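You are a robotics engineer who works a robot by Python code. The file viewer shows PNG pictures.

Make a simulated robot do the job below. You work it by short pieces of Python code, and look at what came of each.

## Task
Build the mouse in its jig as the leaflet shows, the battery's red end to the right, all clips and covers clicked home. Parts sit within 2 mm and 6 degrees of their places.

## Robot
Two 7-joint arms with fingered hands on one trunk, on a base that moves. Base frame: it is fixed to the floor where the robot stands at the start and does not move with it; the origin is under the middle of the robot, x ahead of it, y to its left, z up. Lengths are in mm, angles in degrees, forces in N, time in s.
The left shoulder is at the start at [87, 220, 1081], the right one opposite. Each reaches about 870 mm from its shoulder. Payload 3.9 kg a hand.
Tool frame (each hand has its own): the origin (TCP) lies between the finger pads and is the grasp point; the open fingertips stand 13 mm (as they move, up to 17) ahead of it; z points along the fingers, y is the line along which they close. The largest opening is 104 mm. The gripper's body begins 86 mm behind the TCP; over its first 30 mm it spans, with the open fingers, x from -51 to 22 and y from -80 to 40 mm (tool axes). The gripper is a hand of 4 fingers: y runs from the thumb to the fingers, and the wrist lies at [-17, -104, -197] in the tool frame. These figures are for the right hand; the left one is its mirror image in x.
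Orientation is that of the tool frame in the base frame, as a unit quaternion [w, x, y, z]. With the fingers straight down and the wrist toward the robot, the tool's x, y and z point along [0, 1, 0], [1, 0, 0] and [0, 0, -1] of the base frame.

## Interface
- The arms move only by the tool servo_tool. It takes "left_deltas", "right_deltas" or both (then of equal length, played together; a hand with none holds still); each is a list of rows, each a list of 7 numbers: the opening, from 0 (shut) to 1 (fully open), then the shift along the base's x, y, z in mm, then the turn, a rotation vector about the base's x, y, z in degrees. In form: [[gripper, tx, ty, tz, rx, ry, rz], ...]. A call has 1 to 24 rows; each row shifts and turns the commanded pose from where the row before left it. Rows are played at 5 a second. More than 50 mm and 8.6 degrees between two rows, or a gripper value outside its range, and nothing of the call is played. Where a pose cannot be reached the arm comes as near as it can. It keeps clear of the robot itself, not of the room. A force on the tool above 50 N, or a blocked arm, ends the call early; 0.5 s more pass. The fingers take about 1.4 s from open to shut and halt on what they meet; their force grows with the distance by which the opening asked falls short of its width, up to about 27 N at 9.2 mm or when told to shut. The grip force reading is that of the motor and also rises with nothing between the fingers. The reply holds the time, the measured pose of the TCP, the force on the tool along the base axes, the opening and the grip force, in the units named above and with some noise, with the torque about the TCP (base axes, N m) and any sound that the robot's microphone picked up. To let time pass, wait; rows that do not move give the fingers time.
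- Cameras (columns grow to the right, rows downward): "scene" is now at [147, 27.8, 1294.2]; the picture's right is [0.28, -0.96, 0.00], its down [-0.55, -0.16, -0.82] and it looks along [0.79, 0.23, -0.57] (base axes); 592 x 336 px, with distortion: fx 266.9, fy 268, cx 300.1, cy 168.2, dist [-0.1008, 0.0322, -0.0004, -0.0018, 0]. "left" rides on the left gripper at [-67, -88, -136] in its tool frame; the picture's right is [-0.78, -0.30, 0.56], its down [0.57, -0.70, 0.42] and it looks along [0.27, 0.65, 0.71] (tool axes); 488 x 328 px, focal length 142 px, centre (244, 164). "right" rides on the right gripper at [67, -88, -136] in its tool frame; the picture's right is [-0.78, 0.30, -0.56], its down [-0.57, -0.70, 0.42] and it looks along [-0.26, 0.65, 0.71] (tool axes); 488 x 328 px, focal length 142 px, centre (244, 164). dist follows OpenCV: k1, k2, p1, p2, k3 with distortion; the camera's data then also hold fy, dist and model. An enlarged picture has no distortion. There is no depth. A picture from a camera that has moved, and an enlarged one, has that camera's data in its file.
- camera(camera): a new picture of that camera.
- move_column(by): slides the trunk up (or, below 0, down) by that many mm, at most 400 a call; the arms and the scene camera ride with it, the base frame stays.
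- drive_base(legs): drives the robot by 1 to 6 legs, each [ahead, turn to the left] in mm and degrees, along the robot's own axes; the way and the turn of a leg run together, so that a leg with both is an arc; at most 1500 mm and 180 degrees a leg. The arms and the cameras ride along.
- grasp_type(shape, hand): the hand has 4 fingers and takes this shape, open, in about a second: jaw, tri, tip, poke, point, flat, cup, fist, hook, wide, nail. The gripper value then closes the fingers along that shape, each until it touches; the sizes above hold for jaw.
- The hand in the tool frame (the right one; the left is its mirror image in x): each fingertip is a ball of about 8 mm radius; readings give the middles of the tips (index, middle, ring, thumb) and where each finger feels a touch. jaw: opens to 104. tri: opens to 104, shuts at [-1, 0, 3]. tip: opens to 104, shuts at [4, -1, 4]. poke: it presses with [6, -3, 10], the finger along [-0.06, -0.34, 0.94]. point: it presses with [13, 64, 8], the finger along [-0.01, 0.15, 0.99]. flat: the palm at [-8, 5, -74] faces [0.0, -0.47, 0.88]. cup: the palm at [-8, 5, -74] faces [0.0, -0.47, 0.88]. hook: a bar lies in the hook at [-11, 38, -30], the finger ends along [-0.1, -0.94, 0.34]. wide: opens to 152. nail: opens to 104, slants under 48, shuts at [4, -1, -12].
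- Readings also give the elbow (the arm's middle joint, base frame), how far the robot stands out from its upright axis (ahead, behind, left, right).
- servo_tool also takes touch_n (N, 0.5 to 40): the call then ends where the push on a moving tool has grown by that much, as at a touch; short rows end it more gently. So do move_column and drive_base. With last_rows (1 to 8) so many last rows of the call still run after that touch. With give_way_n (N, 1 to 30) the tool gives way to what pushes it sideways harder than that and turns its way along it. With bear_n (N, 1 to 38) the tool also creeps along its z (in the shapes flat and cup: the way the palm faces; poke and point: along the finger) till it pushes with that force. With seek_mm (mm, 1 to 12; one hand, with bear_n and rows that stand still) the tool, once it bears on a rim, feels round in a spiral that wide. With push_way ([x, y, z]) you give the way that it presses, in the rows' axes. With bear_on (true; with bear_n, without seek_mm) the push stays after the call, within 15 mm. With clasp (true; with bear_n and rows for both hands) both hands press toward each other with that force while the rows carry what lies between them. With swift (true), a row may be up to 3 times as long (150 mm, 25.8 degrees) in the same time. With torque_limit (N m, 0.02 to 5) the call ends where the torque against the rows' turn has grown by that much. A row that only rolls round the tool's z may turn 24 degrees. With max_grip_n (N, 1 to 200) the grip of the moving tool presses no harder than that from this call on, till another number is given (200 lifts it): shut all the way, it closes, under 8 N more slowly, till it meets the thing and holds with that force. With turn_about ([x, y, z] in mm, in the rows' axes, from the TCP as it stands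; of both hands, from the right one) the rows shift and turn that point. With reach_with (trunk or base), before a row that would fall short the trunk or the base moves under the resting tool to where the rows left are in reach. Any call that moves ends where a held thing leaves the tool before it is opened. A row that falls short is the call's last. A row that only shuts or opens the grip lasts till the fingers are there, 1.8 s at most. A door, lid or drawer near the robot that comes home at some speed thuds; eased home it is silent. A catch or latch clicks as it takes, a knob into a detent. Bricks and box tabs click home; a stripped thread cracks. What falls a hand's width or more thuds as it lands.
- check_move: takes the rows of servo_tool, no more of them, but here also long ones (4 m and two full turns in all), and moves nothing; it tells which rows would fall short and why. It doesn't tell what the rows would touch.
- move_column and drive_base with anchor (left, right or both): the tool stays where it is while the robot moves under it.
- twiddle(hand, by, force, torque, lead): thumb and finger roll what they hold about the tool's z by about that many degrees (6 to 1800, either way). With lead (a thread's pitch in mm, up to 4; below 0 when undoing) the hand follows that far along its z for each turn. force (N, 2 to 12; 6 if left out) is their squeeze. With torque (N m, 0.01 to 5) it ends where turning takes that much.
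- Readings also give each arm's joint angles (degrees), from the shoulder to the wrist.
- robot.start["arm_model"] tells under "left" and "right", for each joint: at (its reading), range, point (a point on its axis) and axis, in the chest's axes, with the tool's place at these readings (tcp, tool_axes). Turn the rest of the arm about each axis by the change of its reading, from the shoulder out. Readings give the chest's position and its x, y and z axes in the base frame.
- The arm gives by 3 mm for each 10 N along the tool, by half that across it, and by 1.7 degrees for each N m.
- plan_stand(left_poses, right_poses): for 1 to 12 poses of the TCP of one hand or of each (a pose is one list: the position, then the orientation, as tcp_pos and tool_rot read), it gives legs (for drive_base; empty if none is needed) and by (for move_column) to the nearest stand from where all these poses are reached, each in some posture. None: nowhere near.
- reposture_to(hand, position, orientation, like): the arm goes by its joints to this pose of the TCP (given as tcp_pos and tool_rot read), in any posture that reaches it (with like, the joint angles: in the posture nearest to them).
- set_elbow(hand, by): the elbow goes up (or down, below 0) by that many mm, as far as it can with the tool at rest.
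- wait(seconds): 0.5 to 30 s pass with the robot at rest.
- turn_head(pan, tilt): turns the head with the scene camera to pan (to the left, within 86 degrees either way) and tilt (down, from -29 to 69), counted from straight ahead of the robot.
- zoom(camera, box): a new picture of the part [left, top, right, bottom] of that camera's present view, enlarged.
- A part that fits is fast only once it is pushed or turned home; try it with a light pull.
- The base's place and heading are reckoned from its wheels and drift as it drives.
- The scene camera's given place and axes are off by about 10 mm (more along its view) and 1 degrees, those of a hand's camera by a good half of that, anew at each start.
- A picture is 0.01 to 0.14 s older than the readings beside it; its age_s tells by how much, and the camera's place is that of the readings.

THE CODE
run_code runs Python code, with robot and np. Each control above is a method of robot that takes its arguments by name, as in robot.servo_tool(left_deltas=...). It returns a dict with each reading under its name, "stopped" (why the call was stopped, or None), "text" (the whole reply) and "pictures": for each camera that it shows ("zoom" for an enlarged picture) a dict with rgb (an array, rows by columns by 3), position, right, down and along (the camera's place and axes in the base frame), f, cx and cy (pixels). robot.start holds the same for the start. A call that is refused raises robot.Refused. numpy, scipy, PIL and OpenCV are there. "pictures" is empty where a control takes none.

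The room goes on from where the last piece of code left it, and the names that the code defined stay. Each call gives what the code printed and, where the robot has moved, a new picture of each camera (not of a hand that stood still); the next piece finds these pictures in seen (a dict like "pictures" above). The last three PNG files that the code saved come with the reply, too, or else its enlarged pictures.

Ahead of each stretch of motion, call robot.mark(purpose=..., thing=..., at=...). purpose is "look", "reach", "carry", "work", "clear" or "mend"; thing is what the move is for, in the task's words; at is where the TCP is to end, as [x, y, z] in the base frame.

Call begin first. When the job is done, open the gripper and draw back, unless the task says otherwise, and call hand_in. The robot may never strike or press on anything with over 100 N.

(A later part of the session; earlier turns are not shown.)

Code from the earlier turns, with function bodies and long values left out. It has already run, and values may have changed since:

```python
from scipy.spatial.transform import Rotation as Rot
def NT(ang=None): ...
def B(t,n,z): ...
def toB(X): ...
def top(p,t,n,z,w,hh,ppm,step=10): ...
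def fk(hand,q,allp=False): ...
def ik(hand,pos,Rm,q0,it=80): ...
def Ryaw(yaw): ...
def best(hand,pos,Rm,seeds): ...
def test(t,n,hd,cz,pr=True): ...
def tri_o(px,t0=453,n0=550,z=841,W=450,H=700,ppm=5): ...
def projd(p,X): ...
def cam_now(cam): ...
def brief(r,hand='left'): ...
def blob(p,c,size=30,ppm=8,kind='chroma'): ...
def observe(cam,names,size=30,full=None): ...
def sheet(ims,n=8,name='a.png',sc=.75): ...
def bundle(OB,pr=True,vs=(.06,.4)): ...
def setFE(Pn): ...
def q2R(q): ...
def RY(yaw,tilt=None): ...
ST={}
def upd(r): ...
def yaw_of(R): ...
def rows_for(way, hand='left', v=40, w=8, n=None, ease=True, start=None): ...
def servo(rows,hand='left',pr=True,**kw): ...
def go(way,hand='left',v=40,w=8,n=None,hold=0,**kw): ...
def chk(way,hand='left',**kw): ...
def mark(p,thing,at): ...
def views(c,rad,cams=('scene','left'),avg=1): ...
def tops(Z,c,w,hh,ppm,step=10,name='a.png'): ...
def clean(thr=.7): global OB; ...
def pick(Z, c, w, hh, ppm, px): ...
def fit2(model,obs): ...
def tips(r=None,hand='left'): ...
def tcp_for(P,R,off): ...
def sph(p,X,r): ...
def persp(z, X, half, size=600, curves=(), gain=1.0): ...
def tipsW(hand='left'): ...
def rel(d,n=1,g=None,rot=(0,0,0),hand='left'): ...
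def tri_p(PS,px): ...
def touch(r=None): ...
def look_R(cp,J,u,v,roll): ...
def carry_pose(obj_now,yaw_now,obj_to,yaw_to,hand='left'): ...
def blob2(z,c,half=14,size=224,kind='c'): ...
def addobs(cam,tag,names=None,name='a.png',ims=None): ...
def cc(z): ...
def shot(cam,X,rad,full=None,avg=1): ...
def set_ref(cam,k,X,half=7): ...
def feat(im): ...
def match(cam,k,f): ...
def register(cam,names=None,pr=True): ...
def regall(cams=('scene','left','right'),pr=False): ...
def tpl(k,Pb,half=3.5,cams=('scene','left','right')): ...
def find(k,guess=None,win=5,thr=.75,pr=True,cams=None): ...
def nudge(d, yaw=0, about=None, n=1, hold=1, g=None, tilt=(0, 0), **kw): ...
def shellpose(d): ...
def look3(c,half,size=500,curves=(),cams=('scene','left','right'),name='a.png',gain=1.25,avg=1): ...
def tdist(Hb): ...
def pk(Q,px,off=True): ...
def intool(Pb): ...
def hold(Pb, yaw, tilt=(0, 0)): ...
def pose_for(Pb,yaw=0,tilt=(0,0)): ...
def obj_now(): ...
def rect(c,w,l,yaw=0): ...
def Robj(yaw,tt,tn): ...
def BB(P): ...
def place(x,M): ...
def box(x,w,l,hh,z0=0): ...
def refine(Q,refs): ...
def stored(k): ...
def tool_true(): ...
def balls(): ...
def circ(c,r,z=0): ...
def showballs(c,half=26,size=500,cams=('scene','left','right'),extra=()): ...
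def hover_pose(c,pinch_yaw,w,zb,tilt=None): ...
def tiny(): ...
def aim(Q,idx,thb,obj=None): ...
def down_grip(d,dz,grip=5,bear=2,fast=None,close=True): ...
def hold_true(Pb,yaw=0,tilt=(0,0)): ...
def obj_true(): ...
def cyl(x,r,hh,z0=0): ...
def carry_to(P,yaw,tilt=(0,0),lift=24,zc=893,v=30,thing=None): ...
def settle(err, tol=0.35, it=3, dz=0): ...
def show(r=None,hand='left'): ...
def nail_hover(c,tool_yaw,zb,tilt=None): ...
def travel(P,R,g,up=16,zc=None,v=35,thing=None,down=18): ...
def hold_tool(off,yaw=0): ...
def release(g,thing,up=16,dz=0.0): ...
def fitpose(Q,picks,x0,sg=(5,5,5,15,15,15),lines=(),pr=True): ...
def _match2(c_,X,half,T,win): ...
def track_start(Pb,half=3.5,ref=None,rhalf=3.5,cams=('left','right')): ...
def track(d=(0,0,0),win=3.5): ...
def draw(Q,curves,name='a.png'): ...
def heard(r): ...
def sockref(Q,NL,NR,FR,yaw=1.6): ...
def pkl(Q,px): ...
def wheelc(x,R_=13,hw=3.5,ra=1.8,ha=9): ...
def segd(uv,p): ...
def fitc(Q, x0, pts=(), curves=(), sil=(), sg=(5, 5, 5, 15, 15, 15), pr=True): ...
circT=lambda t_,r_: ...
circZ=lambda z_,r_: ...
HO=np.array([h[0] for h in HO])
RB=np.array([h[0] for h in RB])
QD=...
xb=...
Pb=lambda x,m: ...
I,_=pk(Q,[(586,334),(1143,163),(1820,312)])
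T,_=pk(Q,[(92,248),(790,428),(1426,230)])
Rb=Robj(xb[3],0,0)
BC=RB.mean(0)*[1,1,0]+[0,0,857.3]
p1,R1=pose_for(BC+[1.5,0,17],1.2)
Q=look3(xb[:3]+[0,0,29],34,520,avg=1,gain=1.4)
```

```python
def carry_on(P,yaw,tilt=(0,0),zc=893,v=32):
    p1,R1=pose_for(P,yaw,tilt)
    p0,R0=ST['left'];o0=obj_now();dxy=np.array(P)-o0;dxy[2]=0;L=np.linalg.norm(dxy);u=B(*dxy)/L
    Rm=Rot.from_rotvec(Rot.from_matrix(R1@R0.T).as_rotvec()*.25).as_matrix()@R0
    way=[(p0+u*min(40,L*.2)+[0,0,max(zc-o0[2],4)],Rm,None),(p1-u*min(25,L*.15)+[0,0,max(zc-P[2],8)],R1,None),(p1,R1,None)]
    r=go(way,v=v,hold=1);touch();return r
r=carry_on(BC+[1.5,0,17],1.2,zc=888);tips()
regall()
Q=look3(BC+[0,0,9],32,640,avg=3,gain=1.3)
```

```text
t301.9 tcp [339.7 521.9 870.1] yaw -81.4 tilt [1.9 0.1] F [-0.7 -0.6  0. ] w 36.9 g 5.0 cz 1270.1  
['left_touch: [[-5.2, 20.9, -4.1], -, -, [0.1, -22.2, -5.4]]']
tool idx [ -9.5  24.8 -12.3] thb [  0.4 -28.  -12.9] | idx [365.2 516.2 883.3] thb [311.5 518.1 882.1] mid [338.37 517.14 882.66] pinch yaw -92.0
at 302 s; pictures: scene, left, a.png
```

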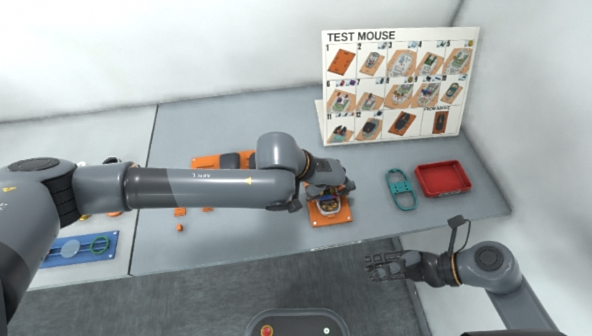

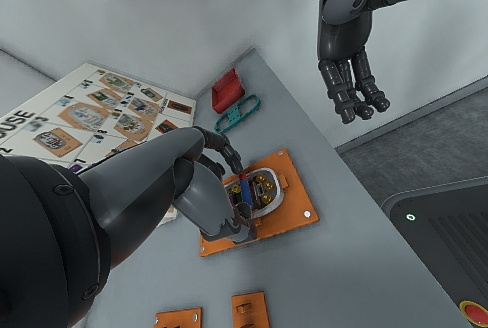

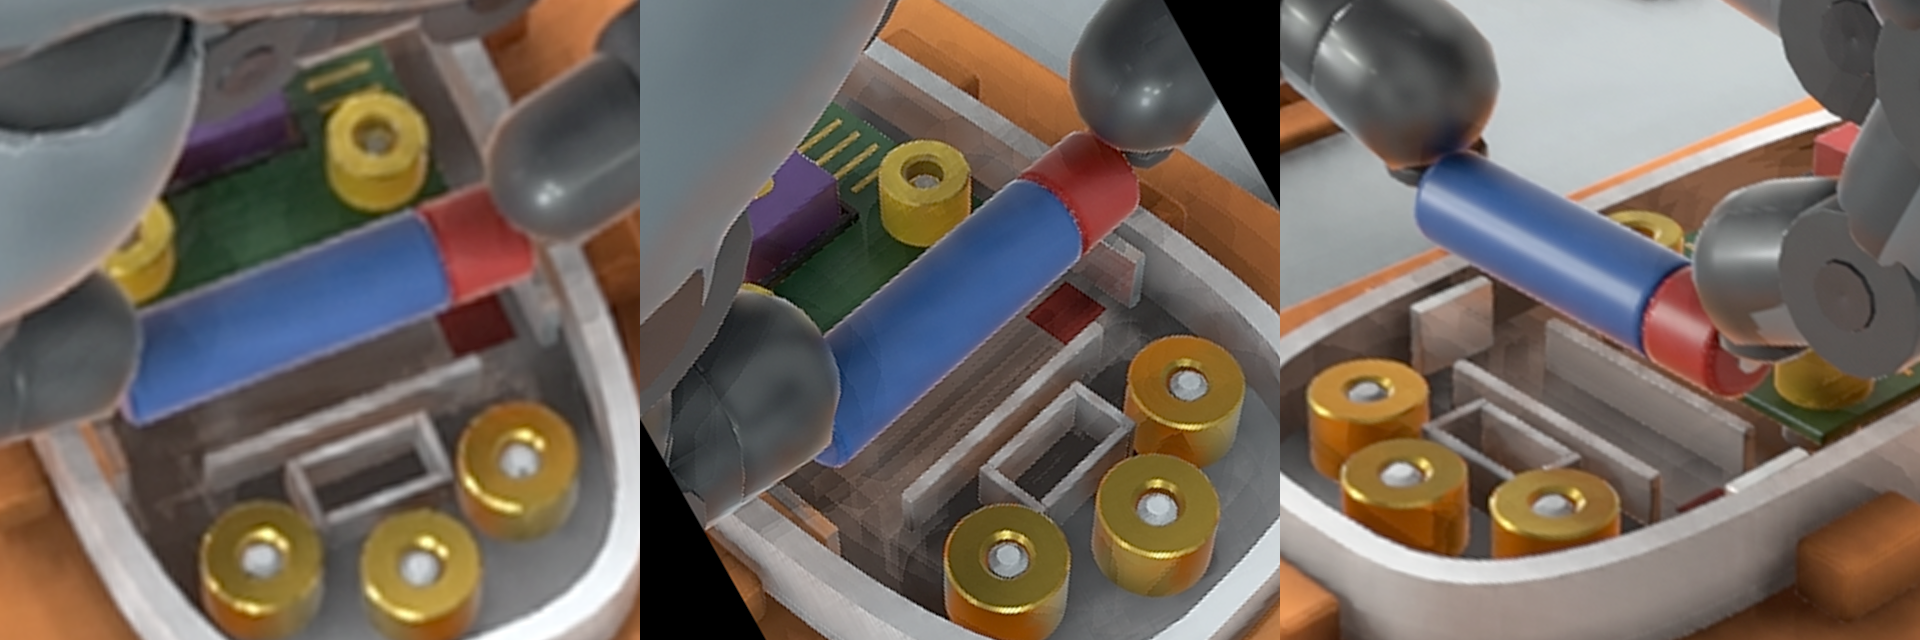

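```python
refine(Q,[(RB[0],[(205,461),(906,495),(1461,364)]),(RB[1],[(478,358),(1100,324),(1652,472)]),(HO[2],[(425,412),(1078,380),(1578,455)])])
BAT=np.vstack([circT(-21.9,4.6),circT(-21.4,5.1),circT(21.0,5.1),circT(21.5,4.6)])
xb2=fitc(Q,list(BC+[0,0,17])+[1,0,0],curves=[(circT(12.0,5.1),[(420,213),(437,245),(447,290),(1030,180),(1065,202),(1083,245),(1644,322),(1670,275)])],
  sil=[(BAT,[(150,313),(280,265),(410,212),(470,187),(140,425),(290,367),(440,307),(525,275),(128,405),(835,330),(930,255),(1020,180),(1065,138),(850,458),(960,360),(1075,262),(1135,205),(825,466),(1480,157),(1580,210),(1680,263),(1430,240),(1530,293),(1640,352),(1720,393),(1416,205),(1450,153)])],sg=(5,5,5,15,.05,15))
print(xb2[:3]-BC)
draw(Q,[place(xb2,circT(t_,r_)) for t_,r_ in((-21.4,5.1),(21,5.1),(12,5.1),(22.5,1.75))])
```

```text
view 0 [[-0.53, -0.37], [-0.1, -0.07], [0.06, 0.35]]
view 1 [[-0.26, -0.27], [0.28, 0.2], [0.26, 0.28]]
view 2 [[0.4, -0.08], [-0.53, -0.34], [-0.4, 0.01]]
pose [338.17 517.63 871.86   1.48  -0.     0.75] sd [0.06 0.05 0.07 0.21 0.05 0.29] res [-0.1, -0.0, 0.4, 0.1, -0.0, 0.0, -0.1, 0.1, 0.3, 0.5, 0.2, 0.0, -0.0, -0.0, 0.1, 0.0, 0.7, 0.1, 0.4, 0.4, 0.0, 0.2, 0.2, -0.1, 0.1, -0.4, -0.1, 0.2, 0.5, 0.2, 0.3, 0.3, 0.4, 0.2, -0.1]
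[-0.08521561 -0.64314655 14.56292457]
at 302 s; pictures: a.png
```

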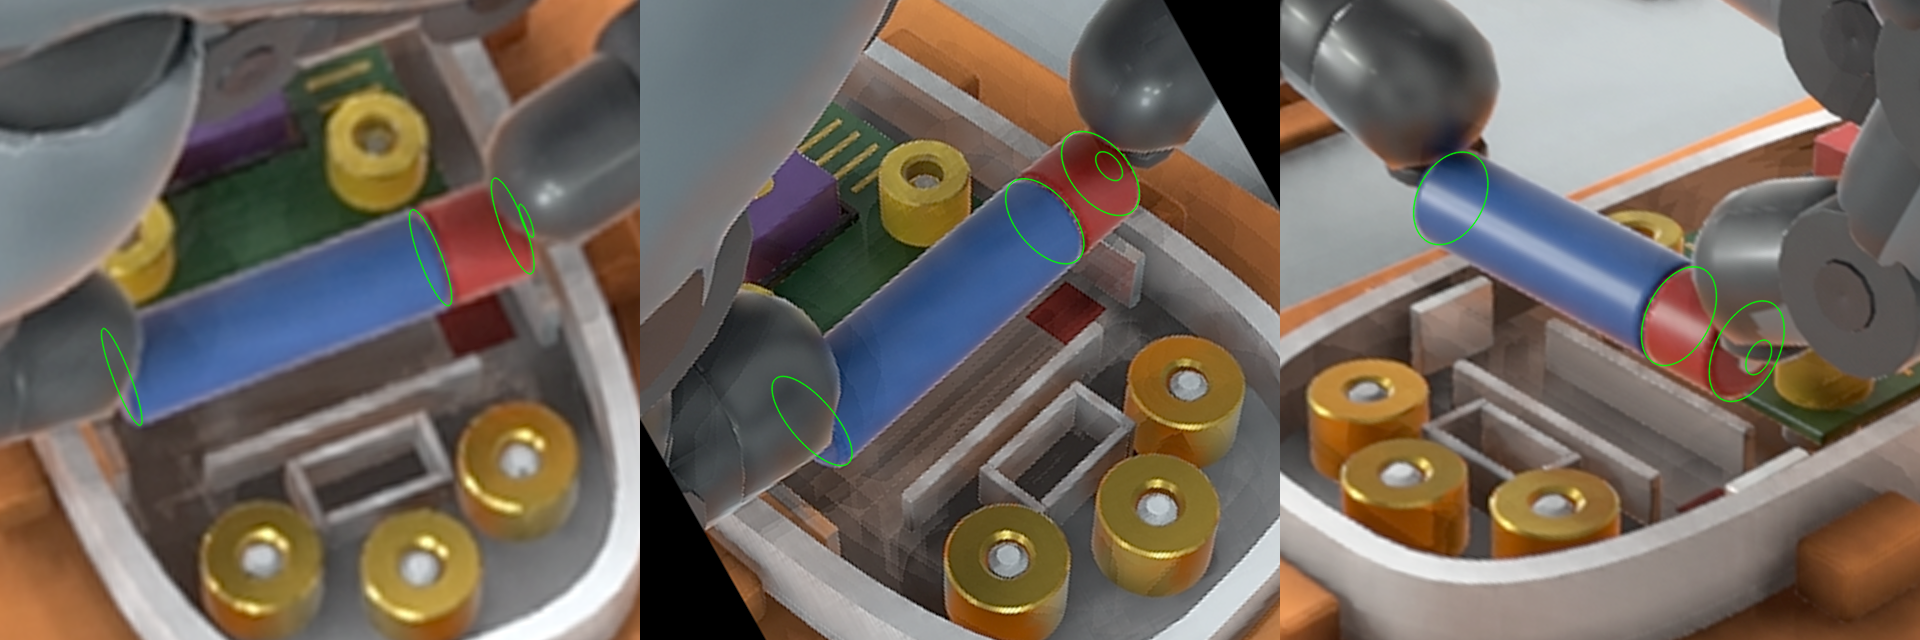

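```python
e=xb2[:3]-BC
track_start(Pb(xb2,(12,0,2)),half=4,cams=('scene','left','right'))
mark('carry','battery',ST['left'][0]+B(0,.6,-13))
dd=np.array([-.1,.6,-5.5])
r=nudge(dd,n=2)
d=track(dd);print(d,e+d)
Q=look3(BC+[0,0,6],32,520,avg=2,gain=1.3)
```

```text
t302.7 tcp [340.  521.5 865.4] yaw -81.4 tilt [2.2 0.1] F [ 0.4 -0.2 -0.3] w 36.9 g 4.8 cz 1270.0  
   asked [-0.1  0.6 -5.5] read [ 0.32 -0.4  -4.7 ]
   track [0.99, 0.97, 0.99] e 0.07 [-0.19415069 -0.85019053 -4.51713757] [-0.2793663  -1.49333709 10.045787  ]
at 303 s; pictures: scene, left, a.png
```

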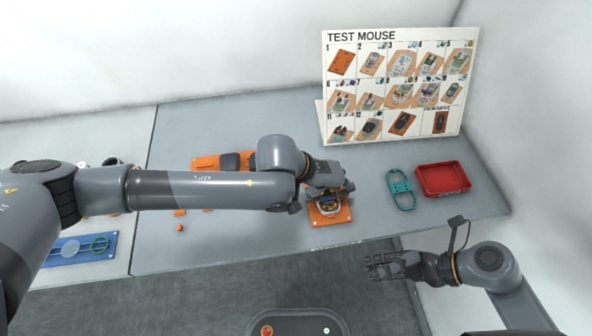

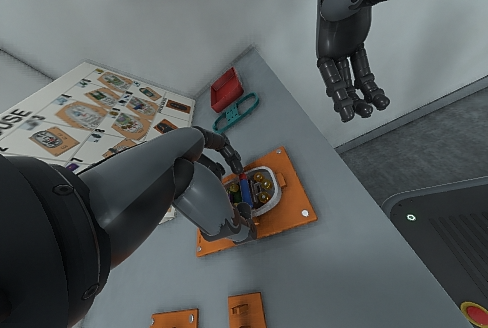

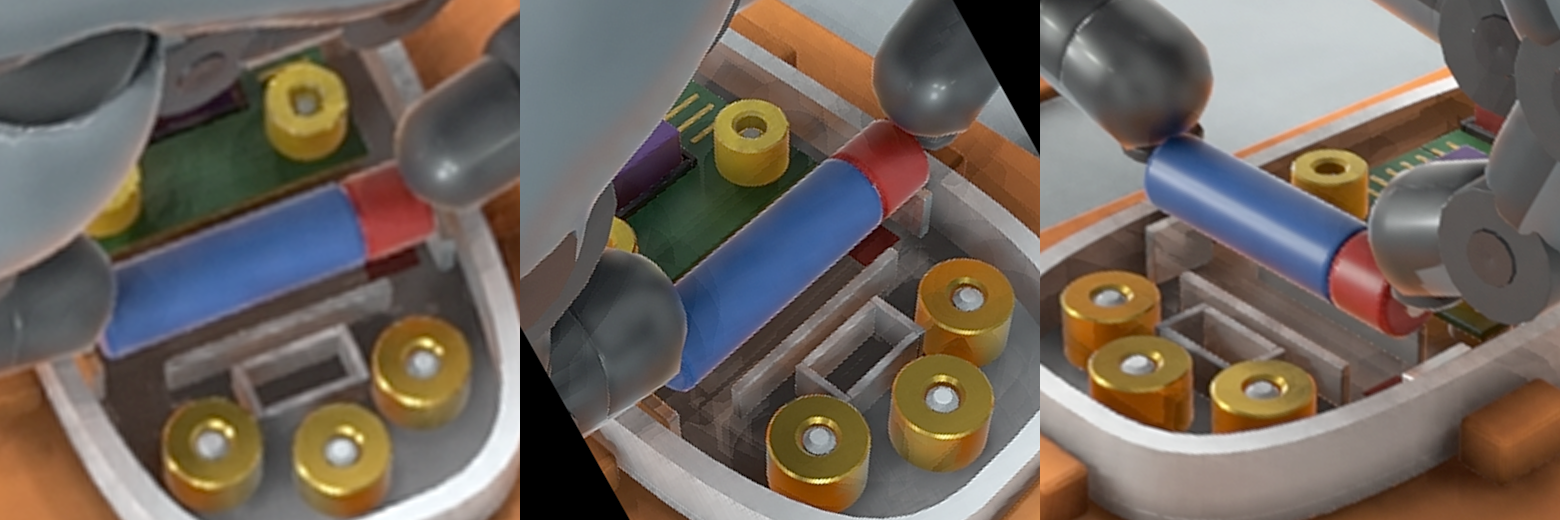

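```python
r=servo(rel((.1,1.3,-1.5),1)+rel((0,0,-8.5),9),touch_n=2.5);touch();heard(r)
d=track((0,1.3,-7),win=4);print(d,e+d)
Q=look3(BC+[0,0,4],32,640,avg=2,gain=1.3)
```

```text
t305.0 tcp [340.3 522.5 856.1] yaw -81.4 tilt [2.2 0.1] F [-1.4  0.1  2.8] w 36.9 g 4.9 cz 1270.1  
['left_touch: [[-5.8, 21.1, -4.5], -, -, [-0.7, -23.8, -4.5]]']
HEARD: []
   track [0.97, 0.94, 0.96] e 0.14 [  0.23084125   0.2776678  -13.5315861 ] [ 0.14562563 -0.36547875  1.03133846]
at 305 s; pictures: scene, left, a.png
```

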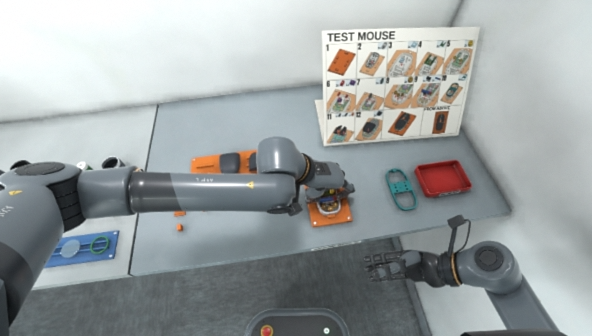

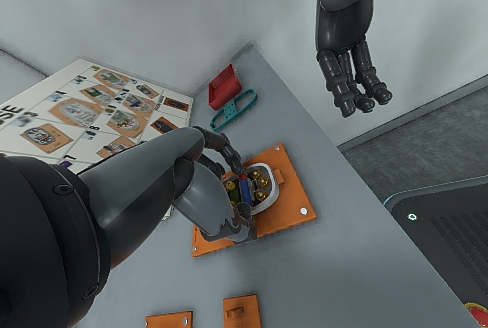

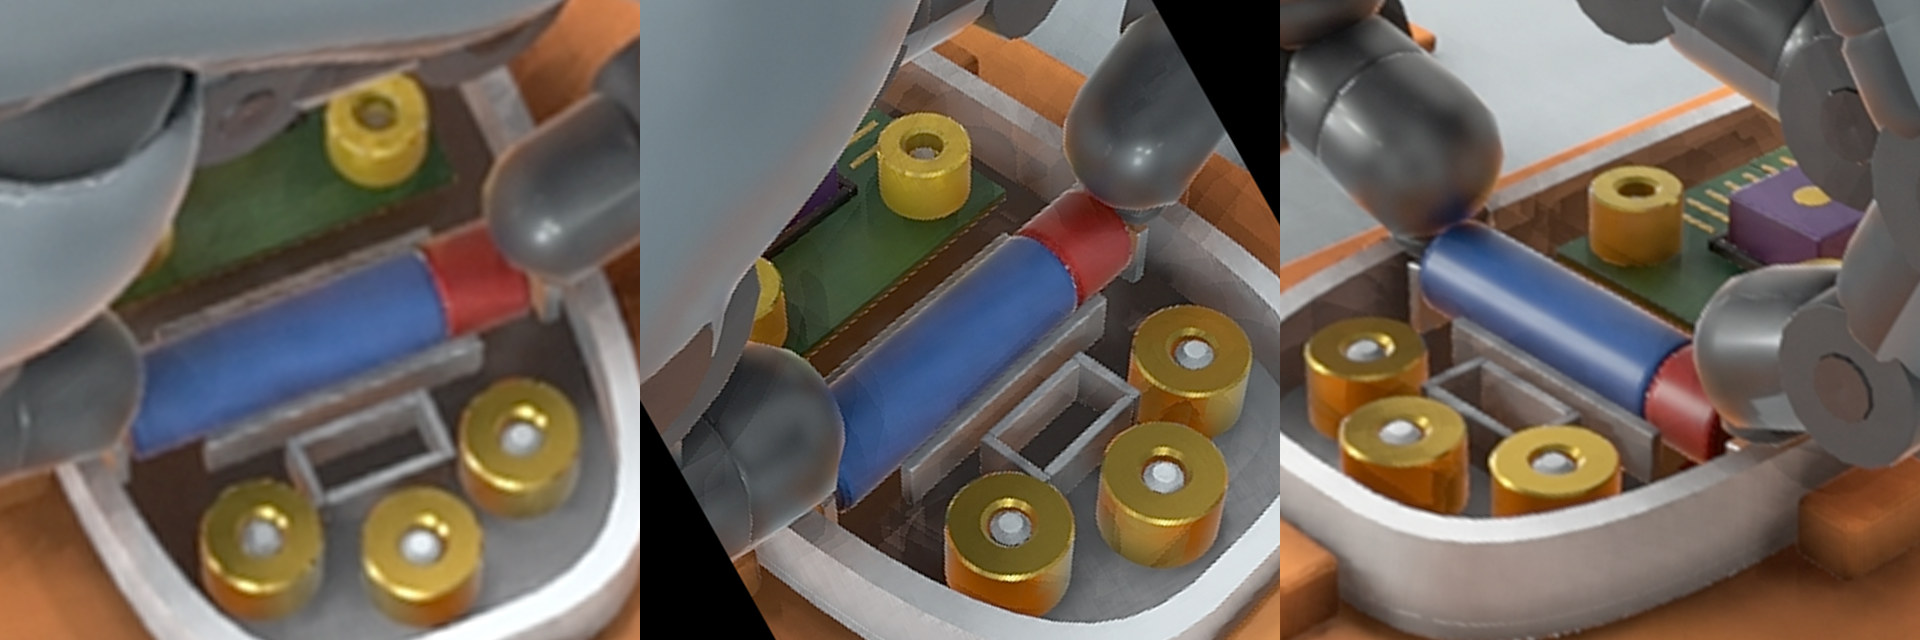

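```python
r=release(.42,'battery',dz=1.2);heard(r)
d=track((0,0,-.7),win=3);print(d,e+d)
Q=look3(BC+[0,0,2],32,640,avg=2,gain=1.3)
```

```text
t306.2 tcp [342.1 522.3 856.7] yaw -81.4 tilt [2.2 0.1] F [ 0.2 -0.7  0.6] w 43.5 g 0.0 cz 1270.0  
HEARD: []
   track [0.95, 0.92, 0.85] e 0.40 [  0.34884889   1.50396307 -15.33028248] [ 0.26363328  0.86081651 -0.76735791]
at 306 s; pictures: scene, left, a.png
```

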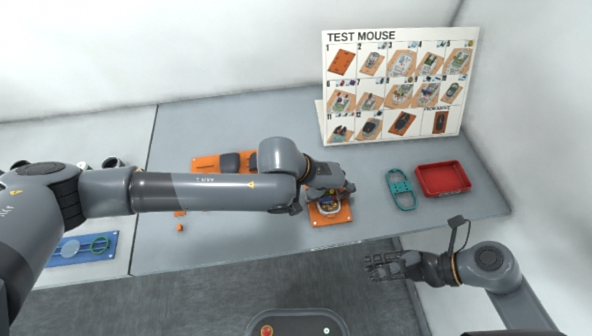

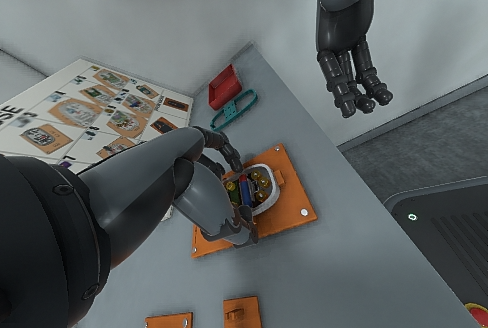

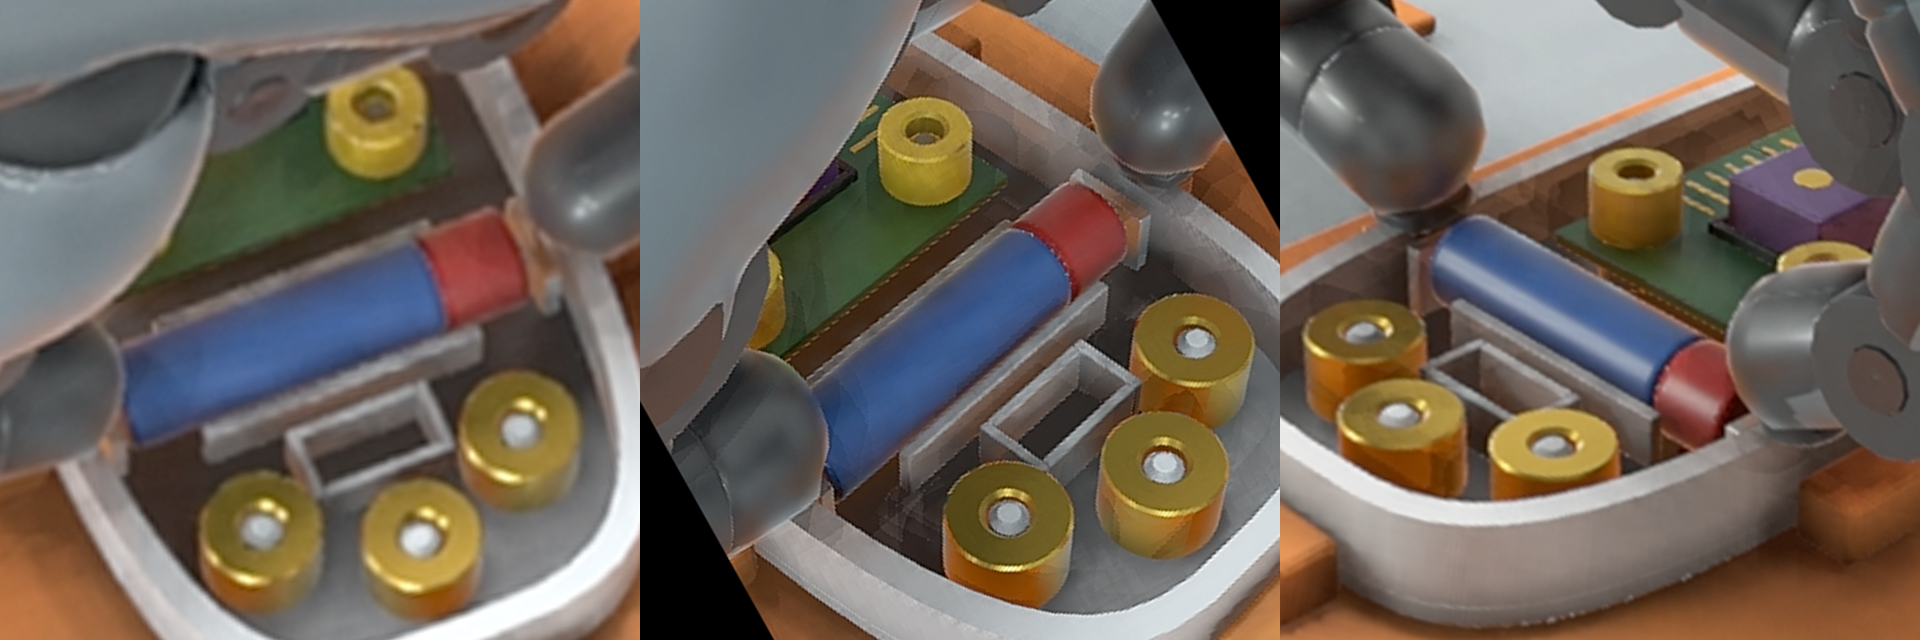

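```python
print(pkl(QD,[(268,173),(290,258),(263,175),(283,143)]))
for nm,p in (('capNR_bot',[(326,278),None,(322,279),(283,249)]),('capNR_top',[(326,228),None,(322,231),(282,167)]),('capNL_top',[(176,157),None,(171,161),(220,128)]),('capFR_top',[(360,187),None,(355,190),(347,161)]),('sockNR',[(334,362),None,(330,363),(257,321)]),('plateNR',[(352,450),None,(348,451),(232,403)])): print(nm,pkl(QD,p))
Dt,_=pkl(QD,[(268,173),(290,258),(263,175),(283,143)])
P,R=nail_hover(Dt,-79,Dt[2]+4.8+13)
p0,R0=ST['left']
r=travel(P,R,.18,up=14,thing='dongle',zc=893,v=40);tips();touch()
register('scene',pr=False);register('right',pr=False);register('left',['tFR','tNR','tFL','tNL','jFL','jNL'])
Q=look3(Dt+[0,0,4],28,520,avg=2,gain=1.5)
Q2=look3([338,510,857],30,640,avg=3,gain=1.2,name='b.png',cams=('scene','right'))
```

```text
(array([ 38.23, 549.23, 858.75]), 0.27)
capNR_bot (array([ 44.9 , 546.63, 852.56]), 0.19)
capNR_top (array([ 44.71, 546.77, 859.03]), 0.31)
capNL_top (array([ 31.48, 546.68, 858.65]), 0.2)
capFR_top (array([ 44.96, 551.58, 858.9 ]), 0.25)
sockNR (array([ 47.88, 543.06, 847.97]), 0.2)
plateNR (array([ 51.58, 539.6 , 842.99]), 0.2)
t308.7 tcp [ 36.1 555.  863.2] yaw -79.2 tilt [0.1 0.1] F [ 0.2  0.2 -0.2] w 19.4 g 0.1 cz 1270.8  
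tool idx [ -8.9  15.7 -11.8] thb [ -0.1 -17.8 -12.9] | idx [ 53.2 549.2 875. ] thb [ 18.6 551.6 876.1] mid [ 35.93 550.36 875.54] pinch yaw -94.0
[]
left ['jFL', 'jNL'] max res 0.09 d [ 0.01  0.18 -0.11  0.83 -1.49  1.19]
at 309 s; pictures: scene, left, a.png, b.png
```

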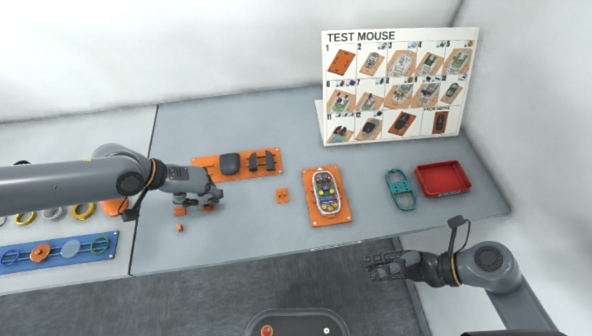

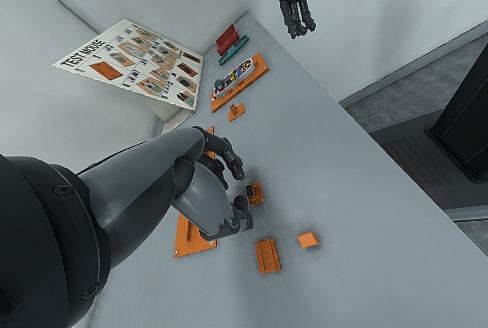

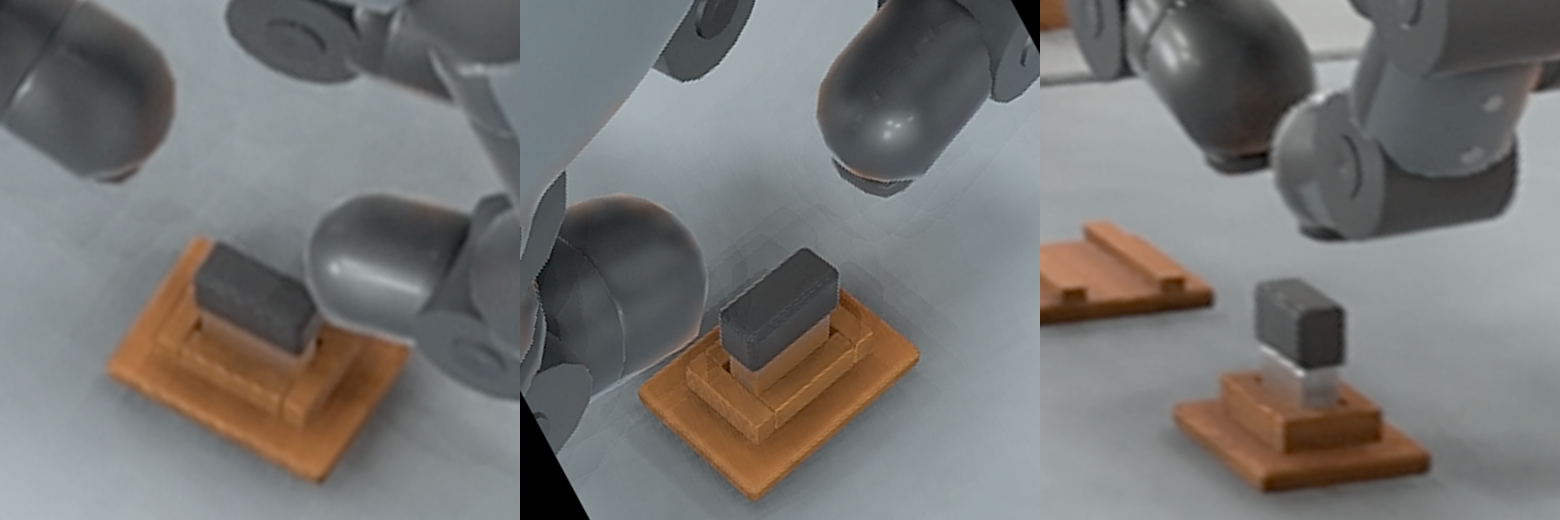

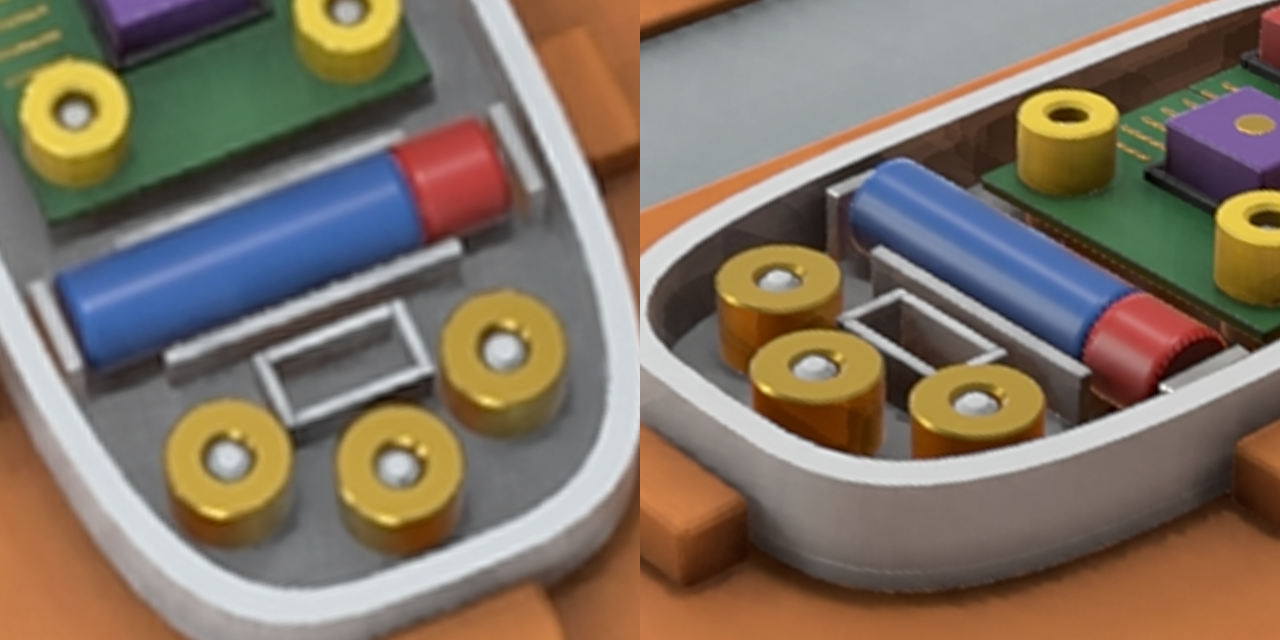

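```python
refine(Q,[(Dt,[(257,280),(779,288),(1299,294)])])
m,O=aim(Q,[(370,260),(884,113),(1338,160)],[(101,97),(627,278),(1240,80)],[(257,280),(779,288),(1299,294)])
dd=O-m+[.8,0,4.8];print(dd)
mark('reach','dongle',ST['left'][0]+B(*dd))
r=servo(rel((dd[0],dd[1],-5),2)+rel((0,0,dd[2]+5),3)+rel((0,0,0),1),touch_n=2);touch()
register('left',['tFR','tNR','tFL','tNL','jFL','jNL'],pr=False)
Q=look3(Dt+[0,0,0],24,520,avg=2,gain=1.5)
```

```text
view 0 [[-0.32, 0.08]]
view 1 [[-0.11, 0.57]]
view 2 [[-0.11, -0.19]]
idx [ 52.58 547.98 876.93] 0.24 thb [ 18.35 550.01 878.02] 0.35 mid [ 35.47 549.   877.47] yaw -93.4 gap 19.6 | vs reading [-0.5 -1.4  1.9] true tool [ -8.3  13.4 -14.7] [  0.1 -19.8 -15.9]
obj [ 38.23 549.23 858.75] 0.0 to go [  2.76   0.24 -18.72]
[  3.565   0.235 -13.925]
t310.2 tcp [ 40.  554.  849.9] yaw -79.2 tilt [0.1 0.1] F [ 0.1  0.2 -0.4] w 19.4 g 0.0 cz 1270.8  
[]
at 310 s; pictures: scene, left, a.png
```

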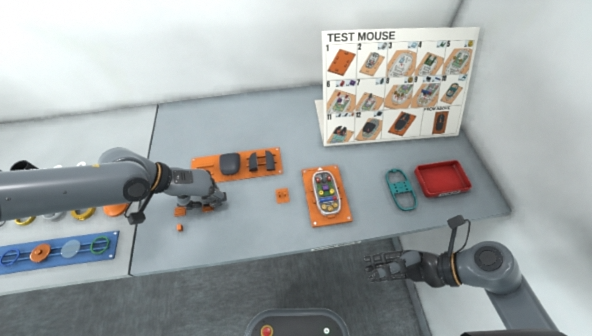

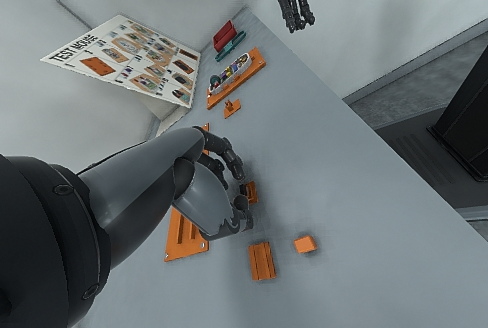

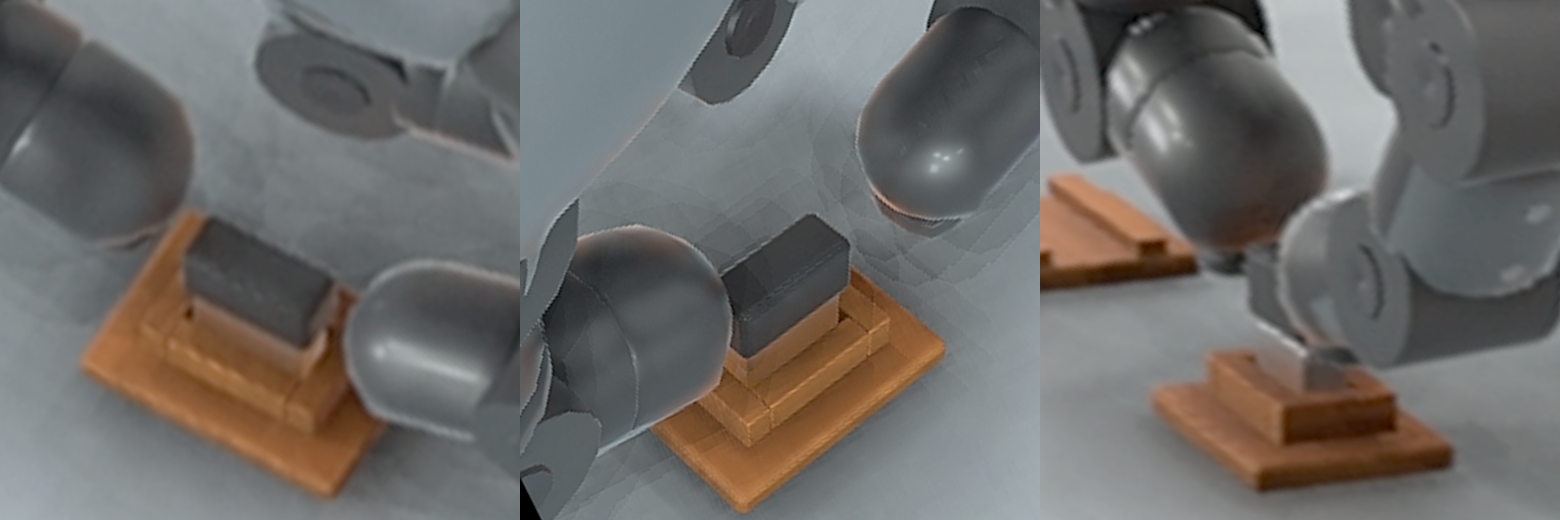

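```python
refine(Q,[(Dt,[(257,259),(780,260),None])])
m=aim(Q,[(420,337),(932,144),(1354,268)],[(108,160),(638,321),(1240,164)])
dd=Dt-m+[.8,0,4.8];print(dd)
rows=(rel(dd,1) if np.linalg.norm(dd)>.7 else [])+rel((0,0,0),1,g=0.0)+rel((0,0,0),1,g=0.0)
r=servo(rows,max_grip_n=5);tips();touch()
Q=look3(Dt+[0,0,0],20,520,avg=2,gain=1.5)
```

```text
view 0 [[-0.28, -0.09]]
view 1 [[0.0, 0.0]]
idx [ 56.3  547.44 862.82] 0.29 thb [ 22.09 549.35 863.66] 0.61 mid [ 39.2  548.4  863.24] yaw -93.2 gap 19.6 | vs reading [-0.6 -1.   1. ] true tool [ -8.6  14.7 -12.7] [ -0.4 -18.5 -13.6]
[-0.165  0.835  0.31 ]
t311.9 tcp [ 41.1 554.1 849.8] yaw -79.2 tilt [0.1 0.1] F [-0.3 -0.5  1.5] w 8.9 g 5.6 cz 1270.8  
tool idx [ -7.8  10.  -12.1] thb [ -1.5 -14.7 -13.2] | idx [ 52.4 548.3 861.9] thb [ 26.9 549.9 863. ] mid [ 39.66 549.1  862.44] pinch yaw -93.6
['left_mean force: [0.31, -0.21, 1.14]', 'left_touch: [[-4.0, 4.4, -4.5], -, -, [-4.2, -10.6, -6.6]]']
at 312 s; pictures: scene, left, a.png
```

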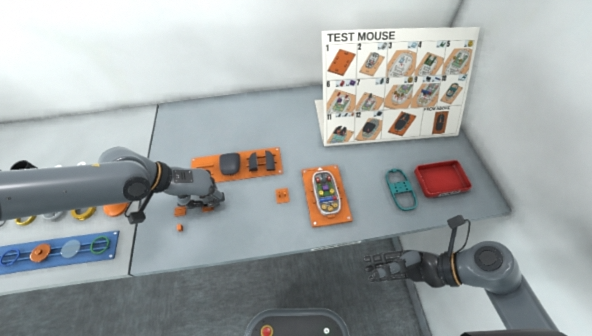

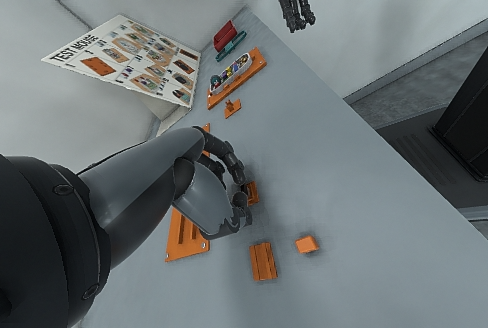

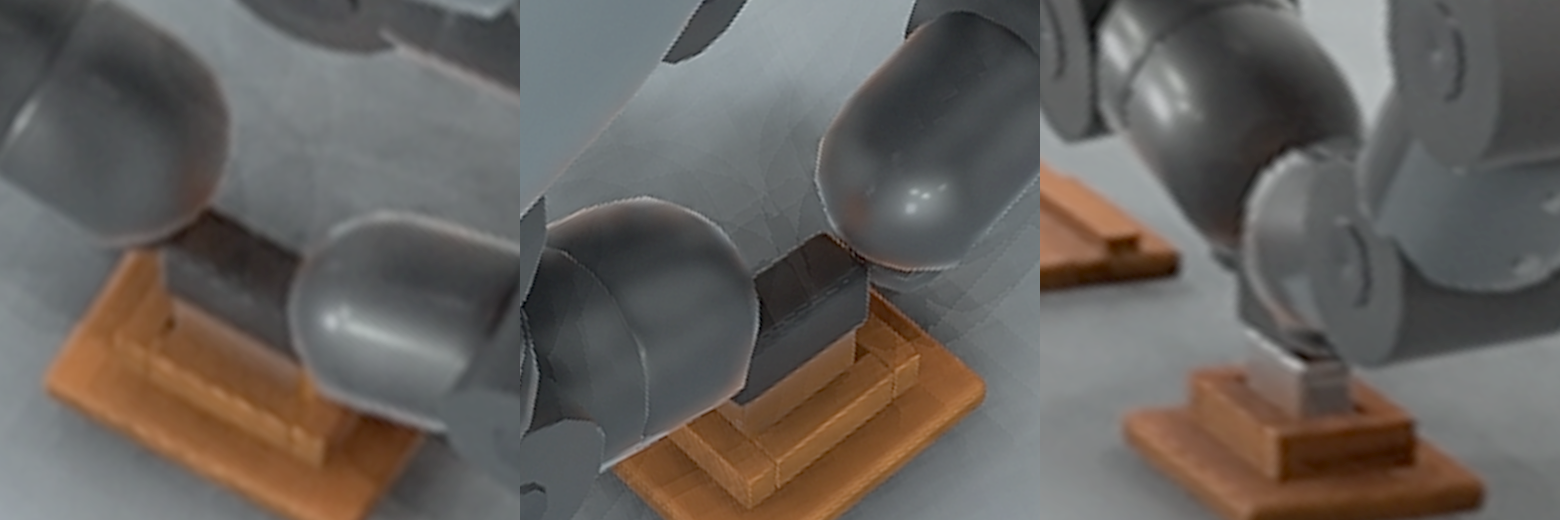

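```python
hold_tool((-4.1,-3.1,6.0),0)
HC=HO.mean(0);print(HC)
r=carry_to(HC+[1.5,0,11],1.0,lift=24,zc=882,thing='dongle');tips()
regall()
Q=look3(HC+[0,0,10],18,640,avg=3,gain=1.5)
```

```text
[338.61   504.925  857.6475]
['left_touch: [[-1.8, 4.5, -5.2], -, -, [-2.8, -10.6, -5.3]]']
t315.8 tcp [343.  508.9 874.3] yaw -78.2 tilt [ 0.3 -0.2] F [ 0.4 -0.5  0.9] w 8.2 g 5.3 cz 1268.2  
['left_touch: [[-3.4, 4.5, -4.6], -, -, [-2.3, -10.7, -5.1]]']
tool idx [ -8.1   8.5 -12. ] thb [  0.1 -14.6 -13.1] | idx [352.9 502.8 886.4] thb [328.6 506.1 887.3] mid [340.75 504.43 886.85] pinch yaw -97.8
at 316 s; pictures: scene, left, a.png
```

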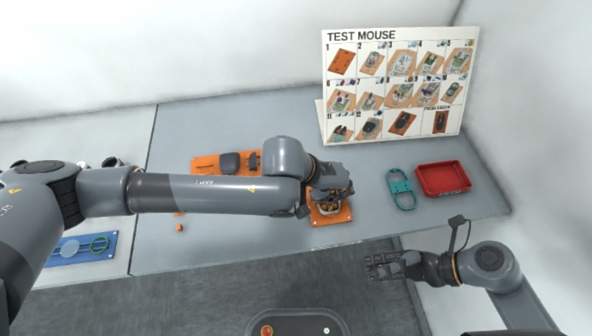

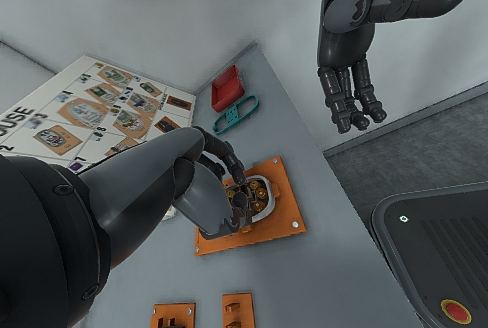

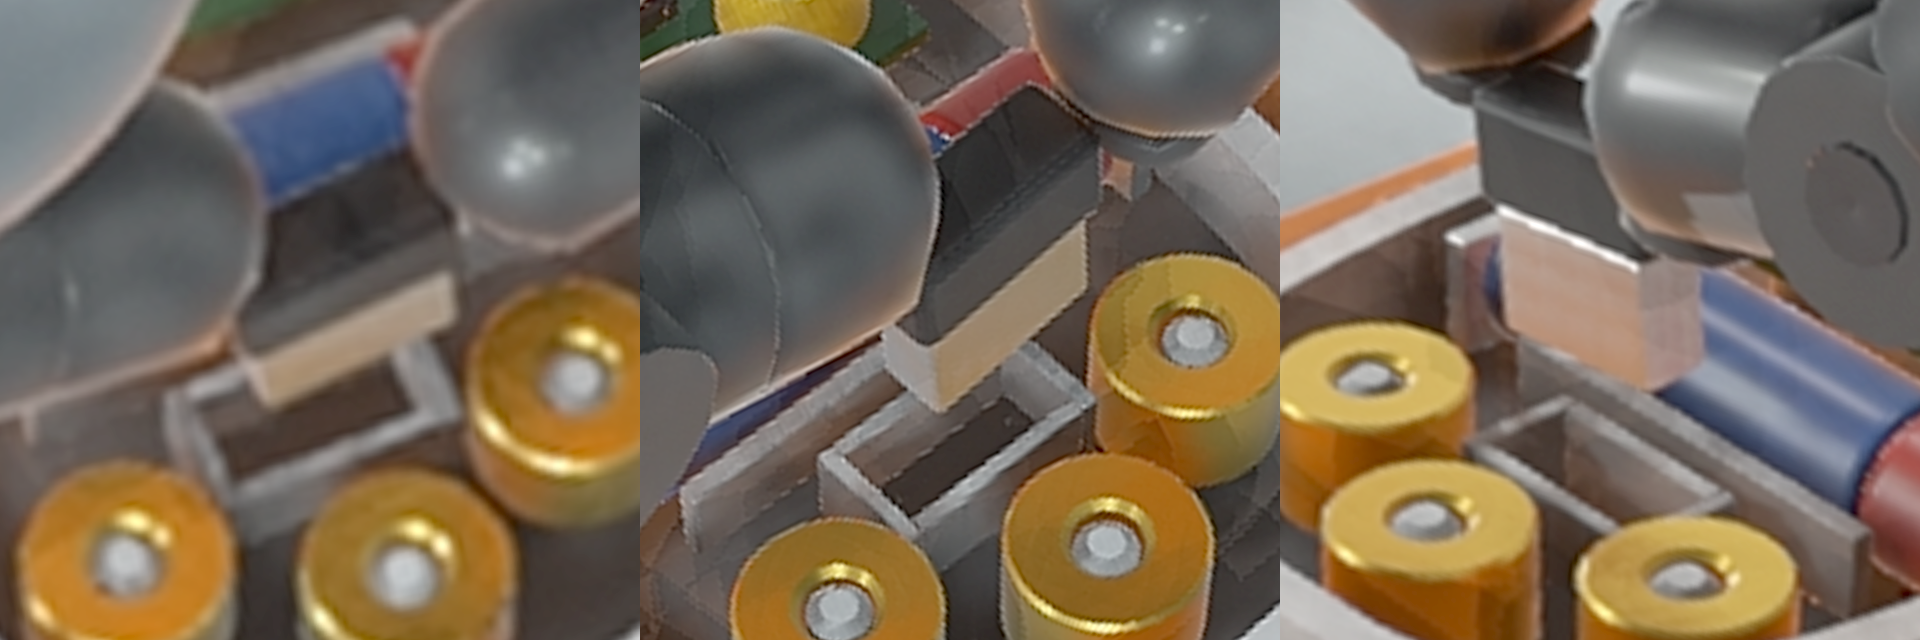

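```python
print([pk(Q,p) for p in ([(268,408),(941,411),(1506,327)],[(456,320),(1086,290),(1644,393)],[(232,510),(918,540),(1467,448)],[(163,398),(818,456),(1567,394)],[(462,410),(1099,401),None],[None,(1030,338),(1734,497)])])
Rh=Robj(1.0,0,0);HM=np.array([HC+Rh@[u*7.4,v*3.95,0] for u,v in((-1,-1),(1,-1),(1,1),(-1,1))])
refine(Q,[(HM[0],[(232,510),(918,540),(1467,448)]),(HM[1],[(462,410),(1099,401),None]),(HM[2],[None,(1030,338),(1734,497)]),(HM[3],[(163,398),(818,456),(1567,394)])])
da,db,dh=5.9,2.2,8.0
xd=fitpose(Q,[((-da,-db,0),[(268,408),(941,411),(1506,327)]),((da,-db,0),[(456,320),(1086,290),(1644,393)]),((da,db,0),[None,None,(1703,359)]),((-da,db,0),[None,(887,367),None]),((-da,-db,dh),[None,None,(1502,205)]),((da,-db,dh),[None,None,(1640,264)]),((6.8,2.6,14.5),[None,(1032,82),None]),((-6.8,-2.6,14.3),[None,None,(1476,97)])],list(HC+[0,0,9])+[0,0,0])
print(xd[:3]-HC)
draw(Q,box(xd,2*da,2*db,dh)+box(xd,14,5.6,6.5,dh)+[(BB(HM[[0,1,2,3,0]]),(255,255,0))])
```

```text
[(array([334.13, 501.64, 866.4 ]), 0.15), (array([345.69, 502.11, 867.15]), 0.09), (array([331.41, 500.65, 857.34]), 0.23), (array([330.68, 508.7 , 857.56]), 0.32), (array([345.75, 500.8 , 857.6 ]), 0.19), (array([346.18, 507.57, 857.81]), 0.9)]
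view 0 [[0.11, 0.39], [-0.28, 0.23], [-0.58, 0.5]]
view 1 [[0.35, 0.28], [0.11, 0.51], [1.39, 1.41], [-0.17, 0.27]]
view 2 [[0.13, 0.27], [-0.22, -0.12], [-0.1, -0.19]]
pose [340.01 504.47 866.78   1.66   0.82  -5.13] sd [0.07 0.07 0.07 0.63 0.53 0.59] maxres 0.43
[ 1.39903952 -0.45202807  9.12772855]
at 316 s; pictures: a.png
```

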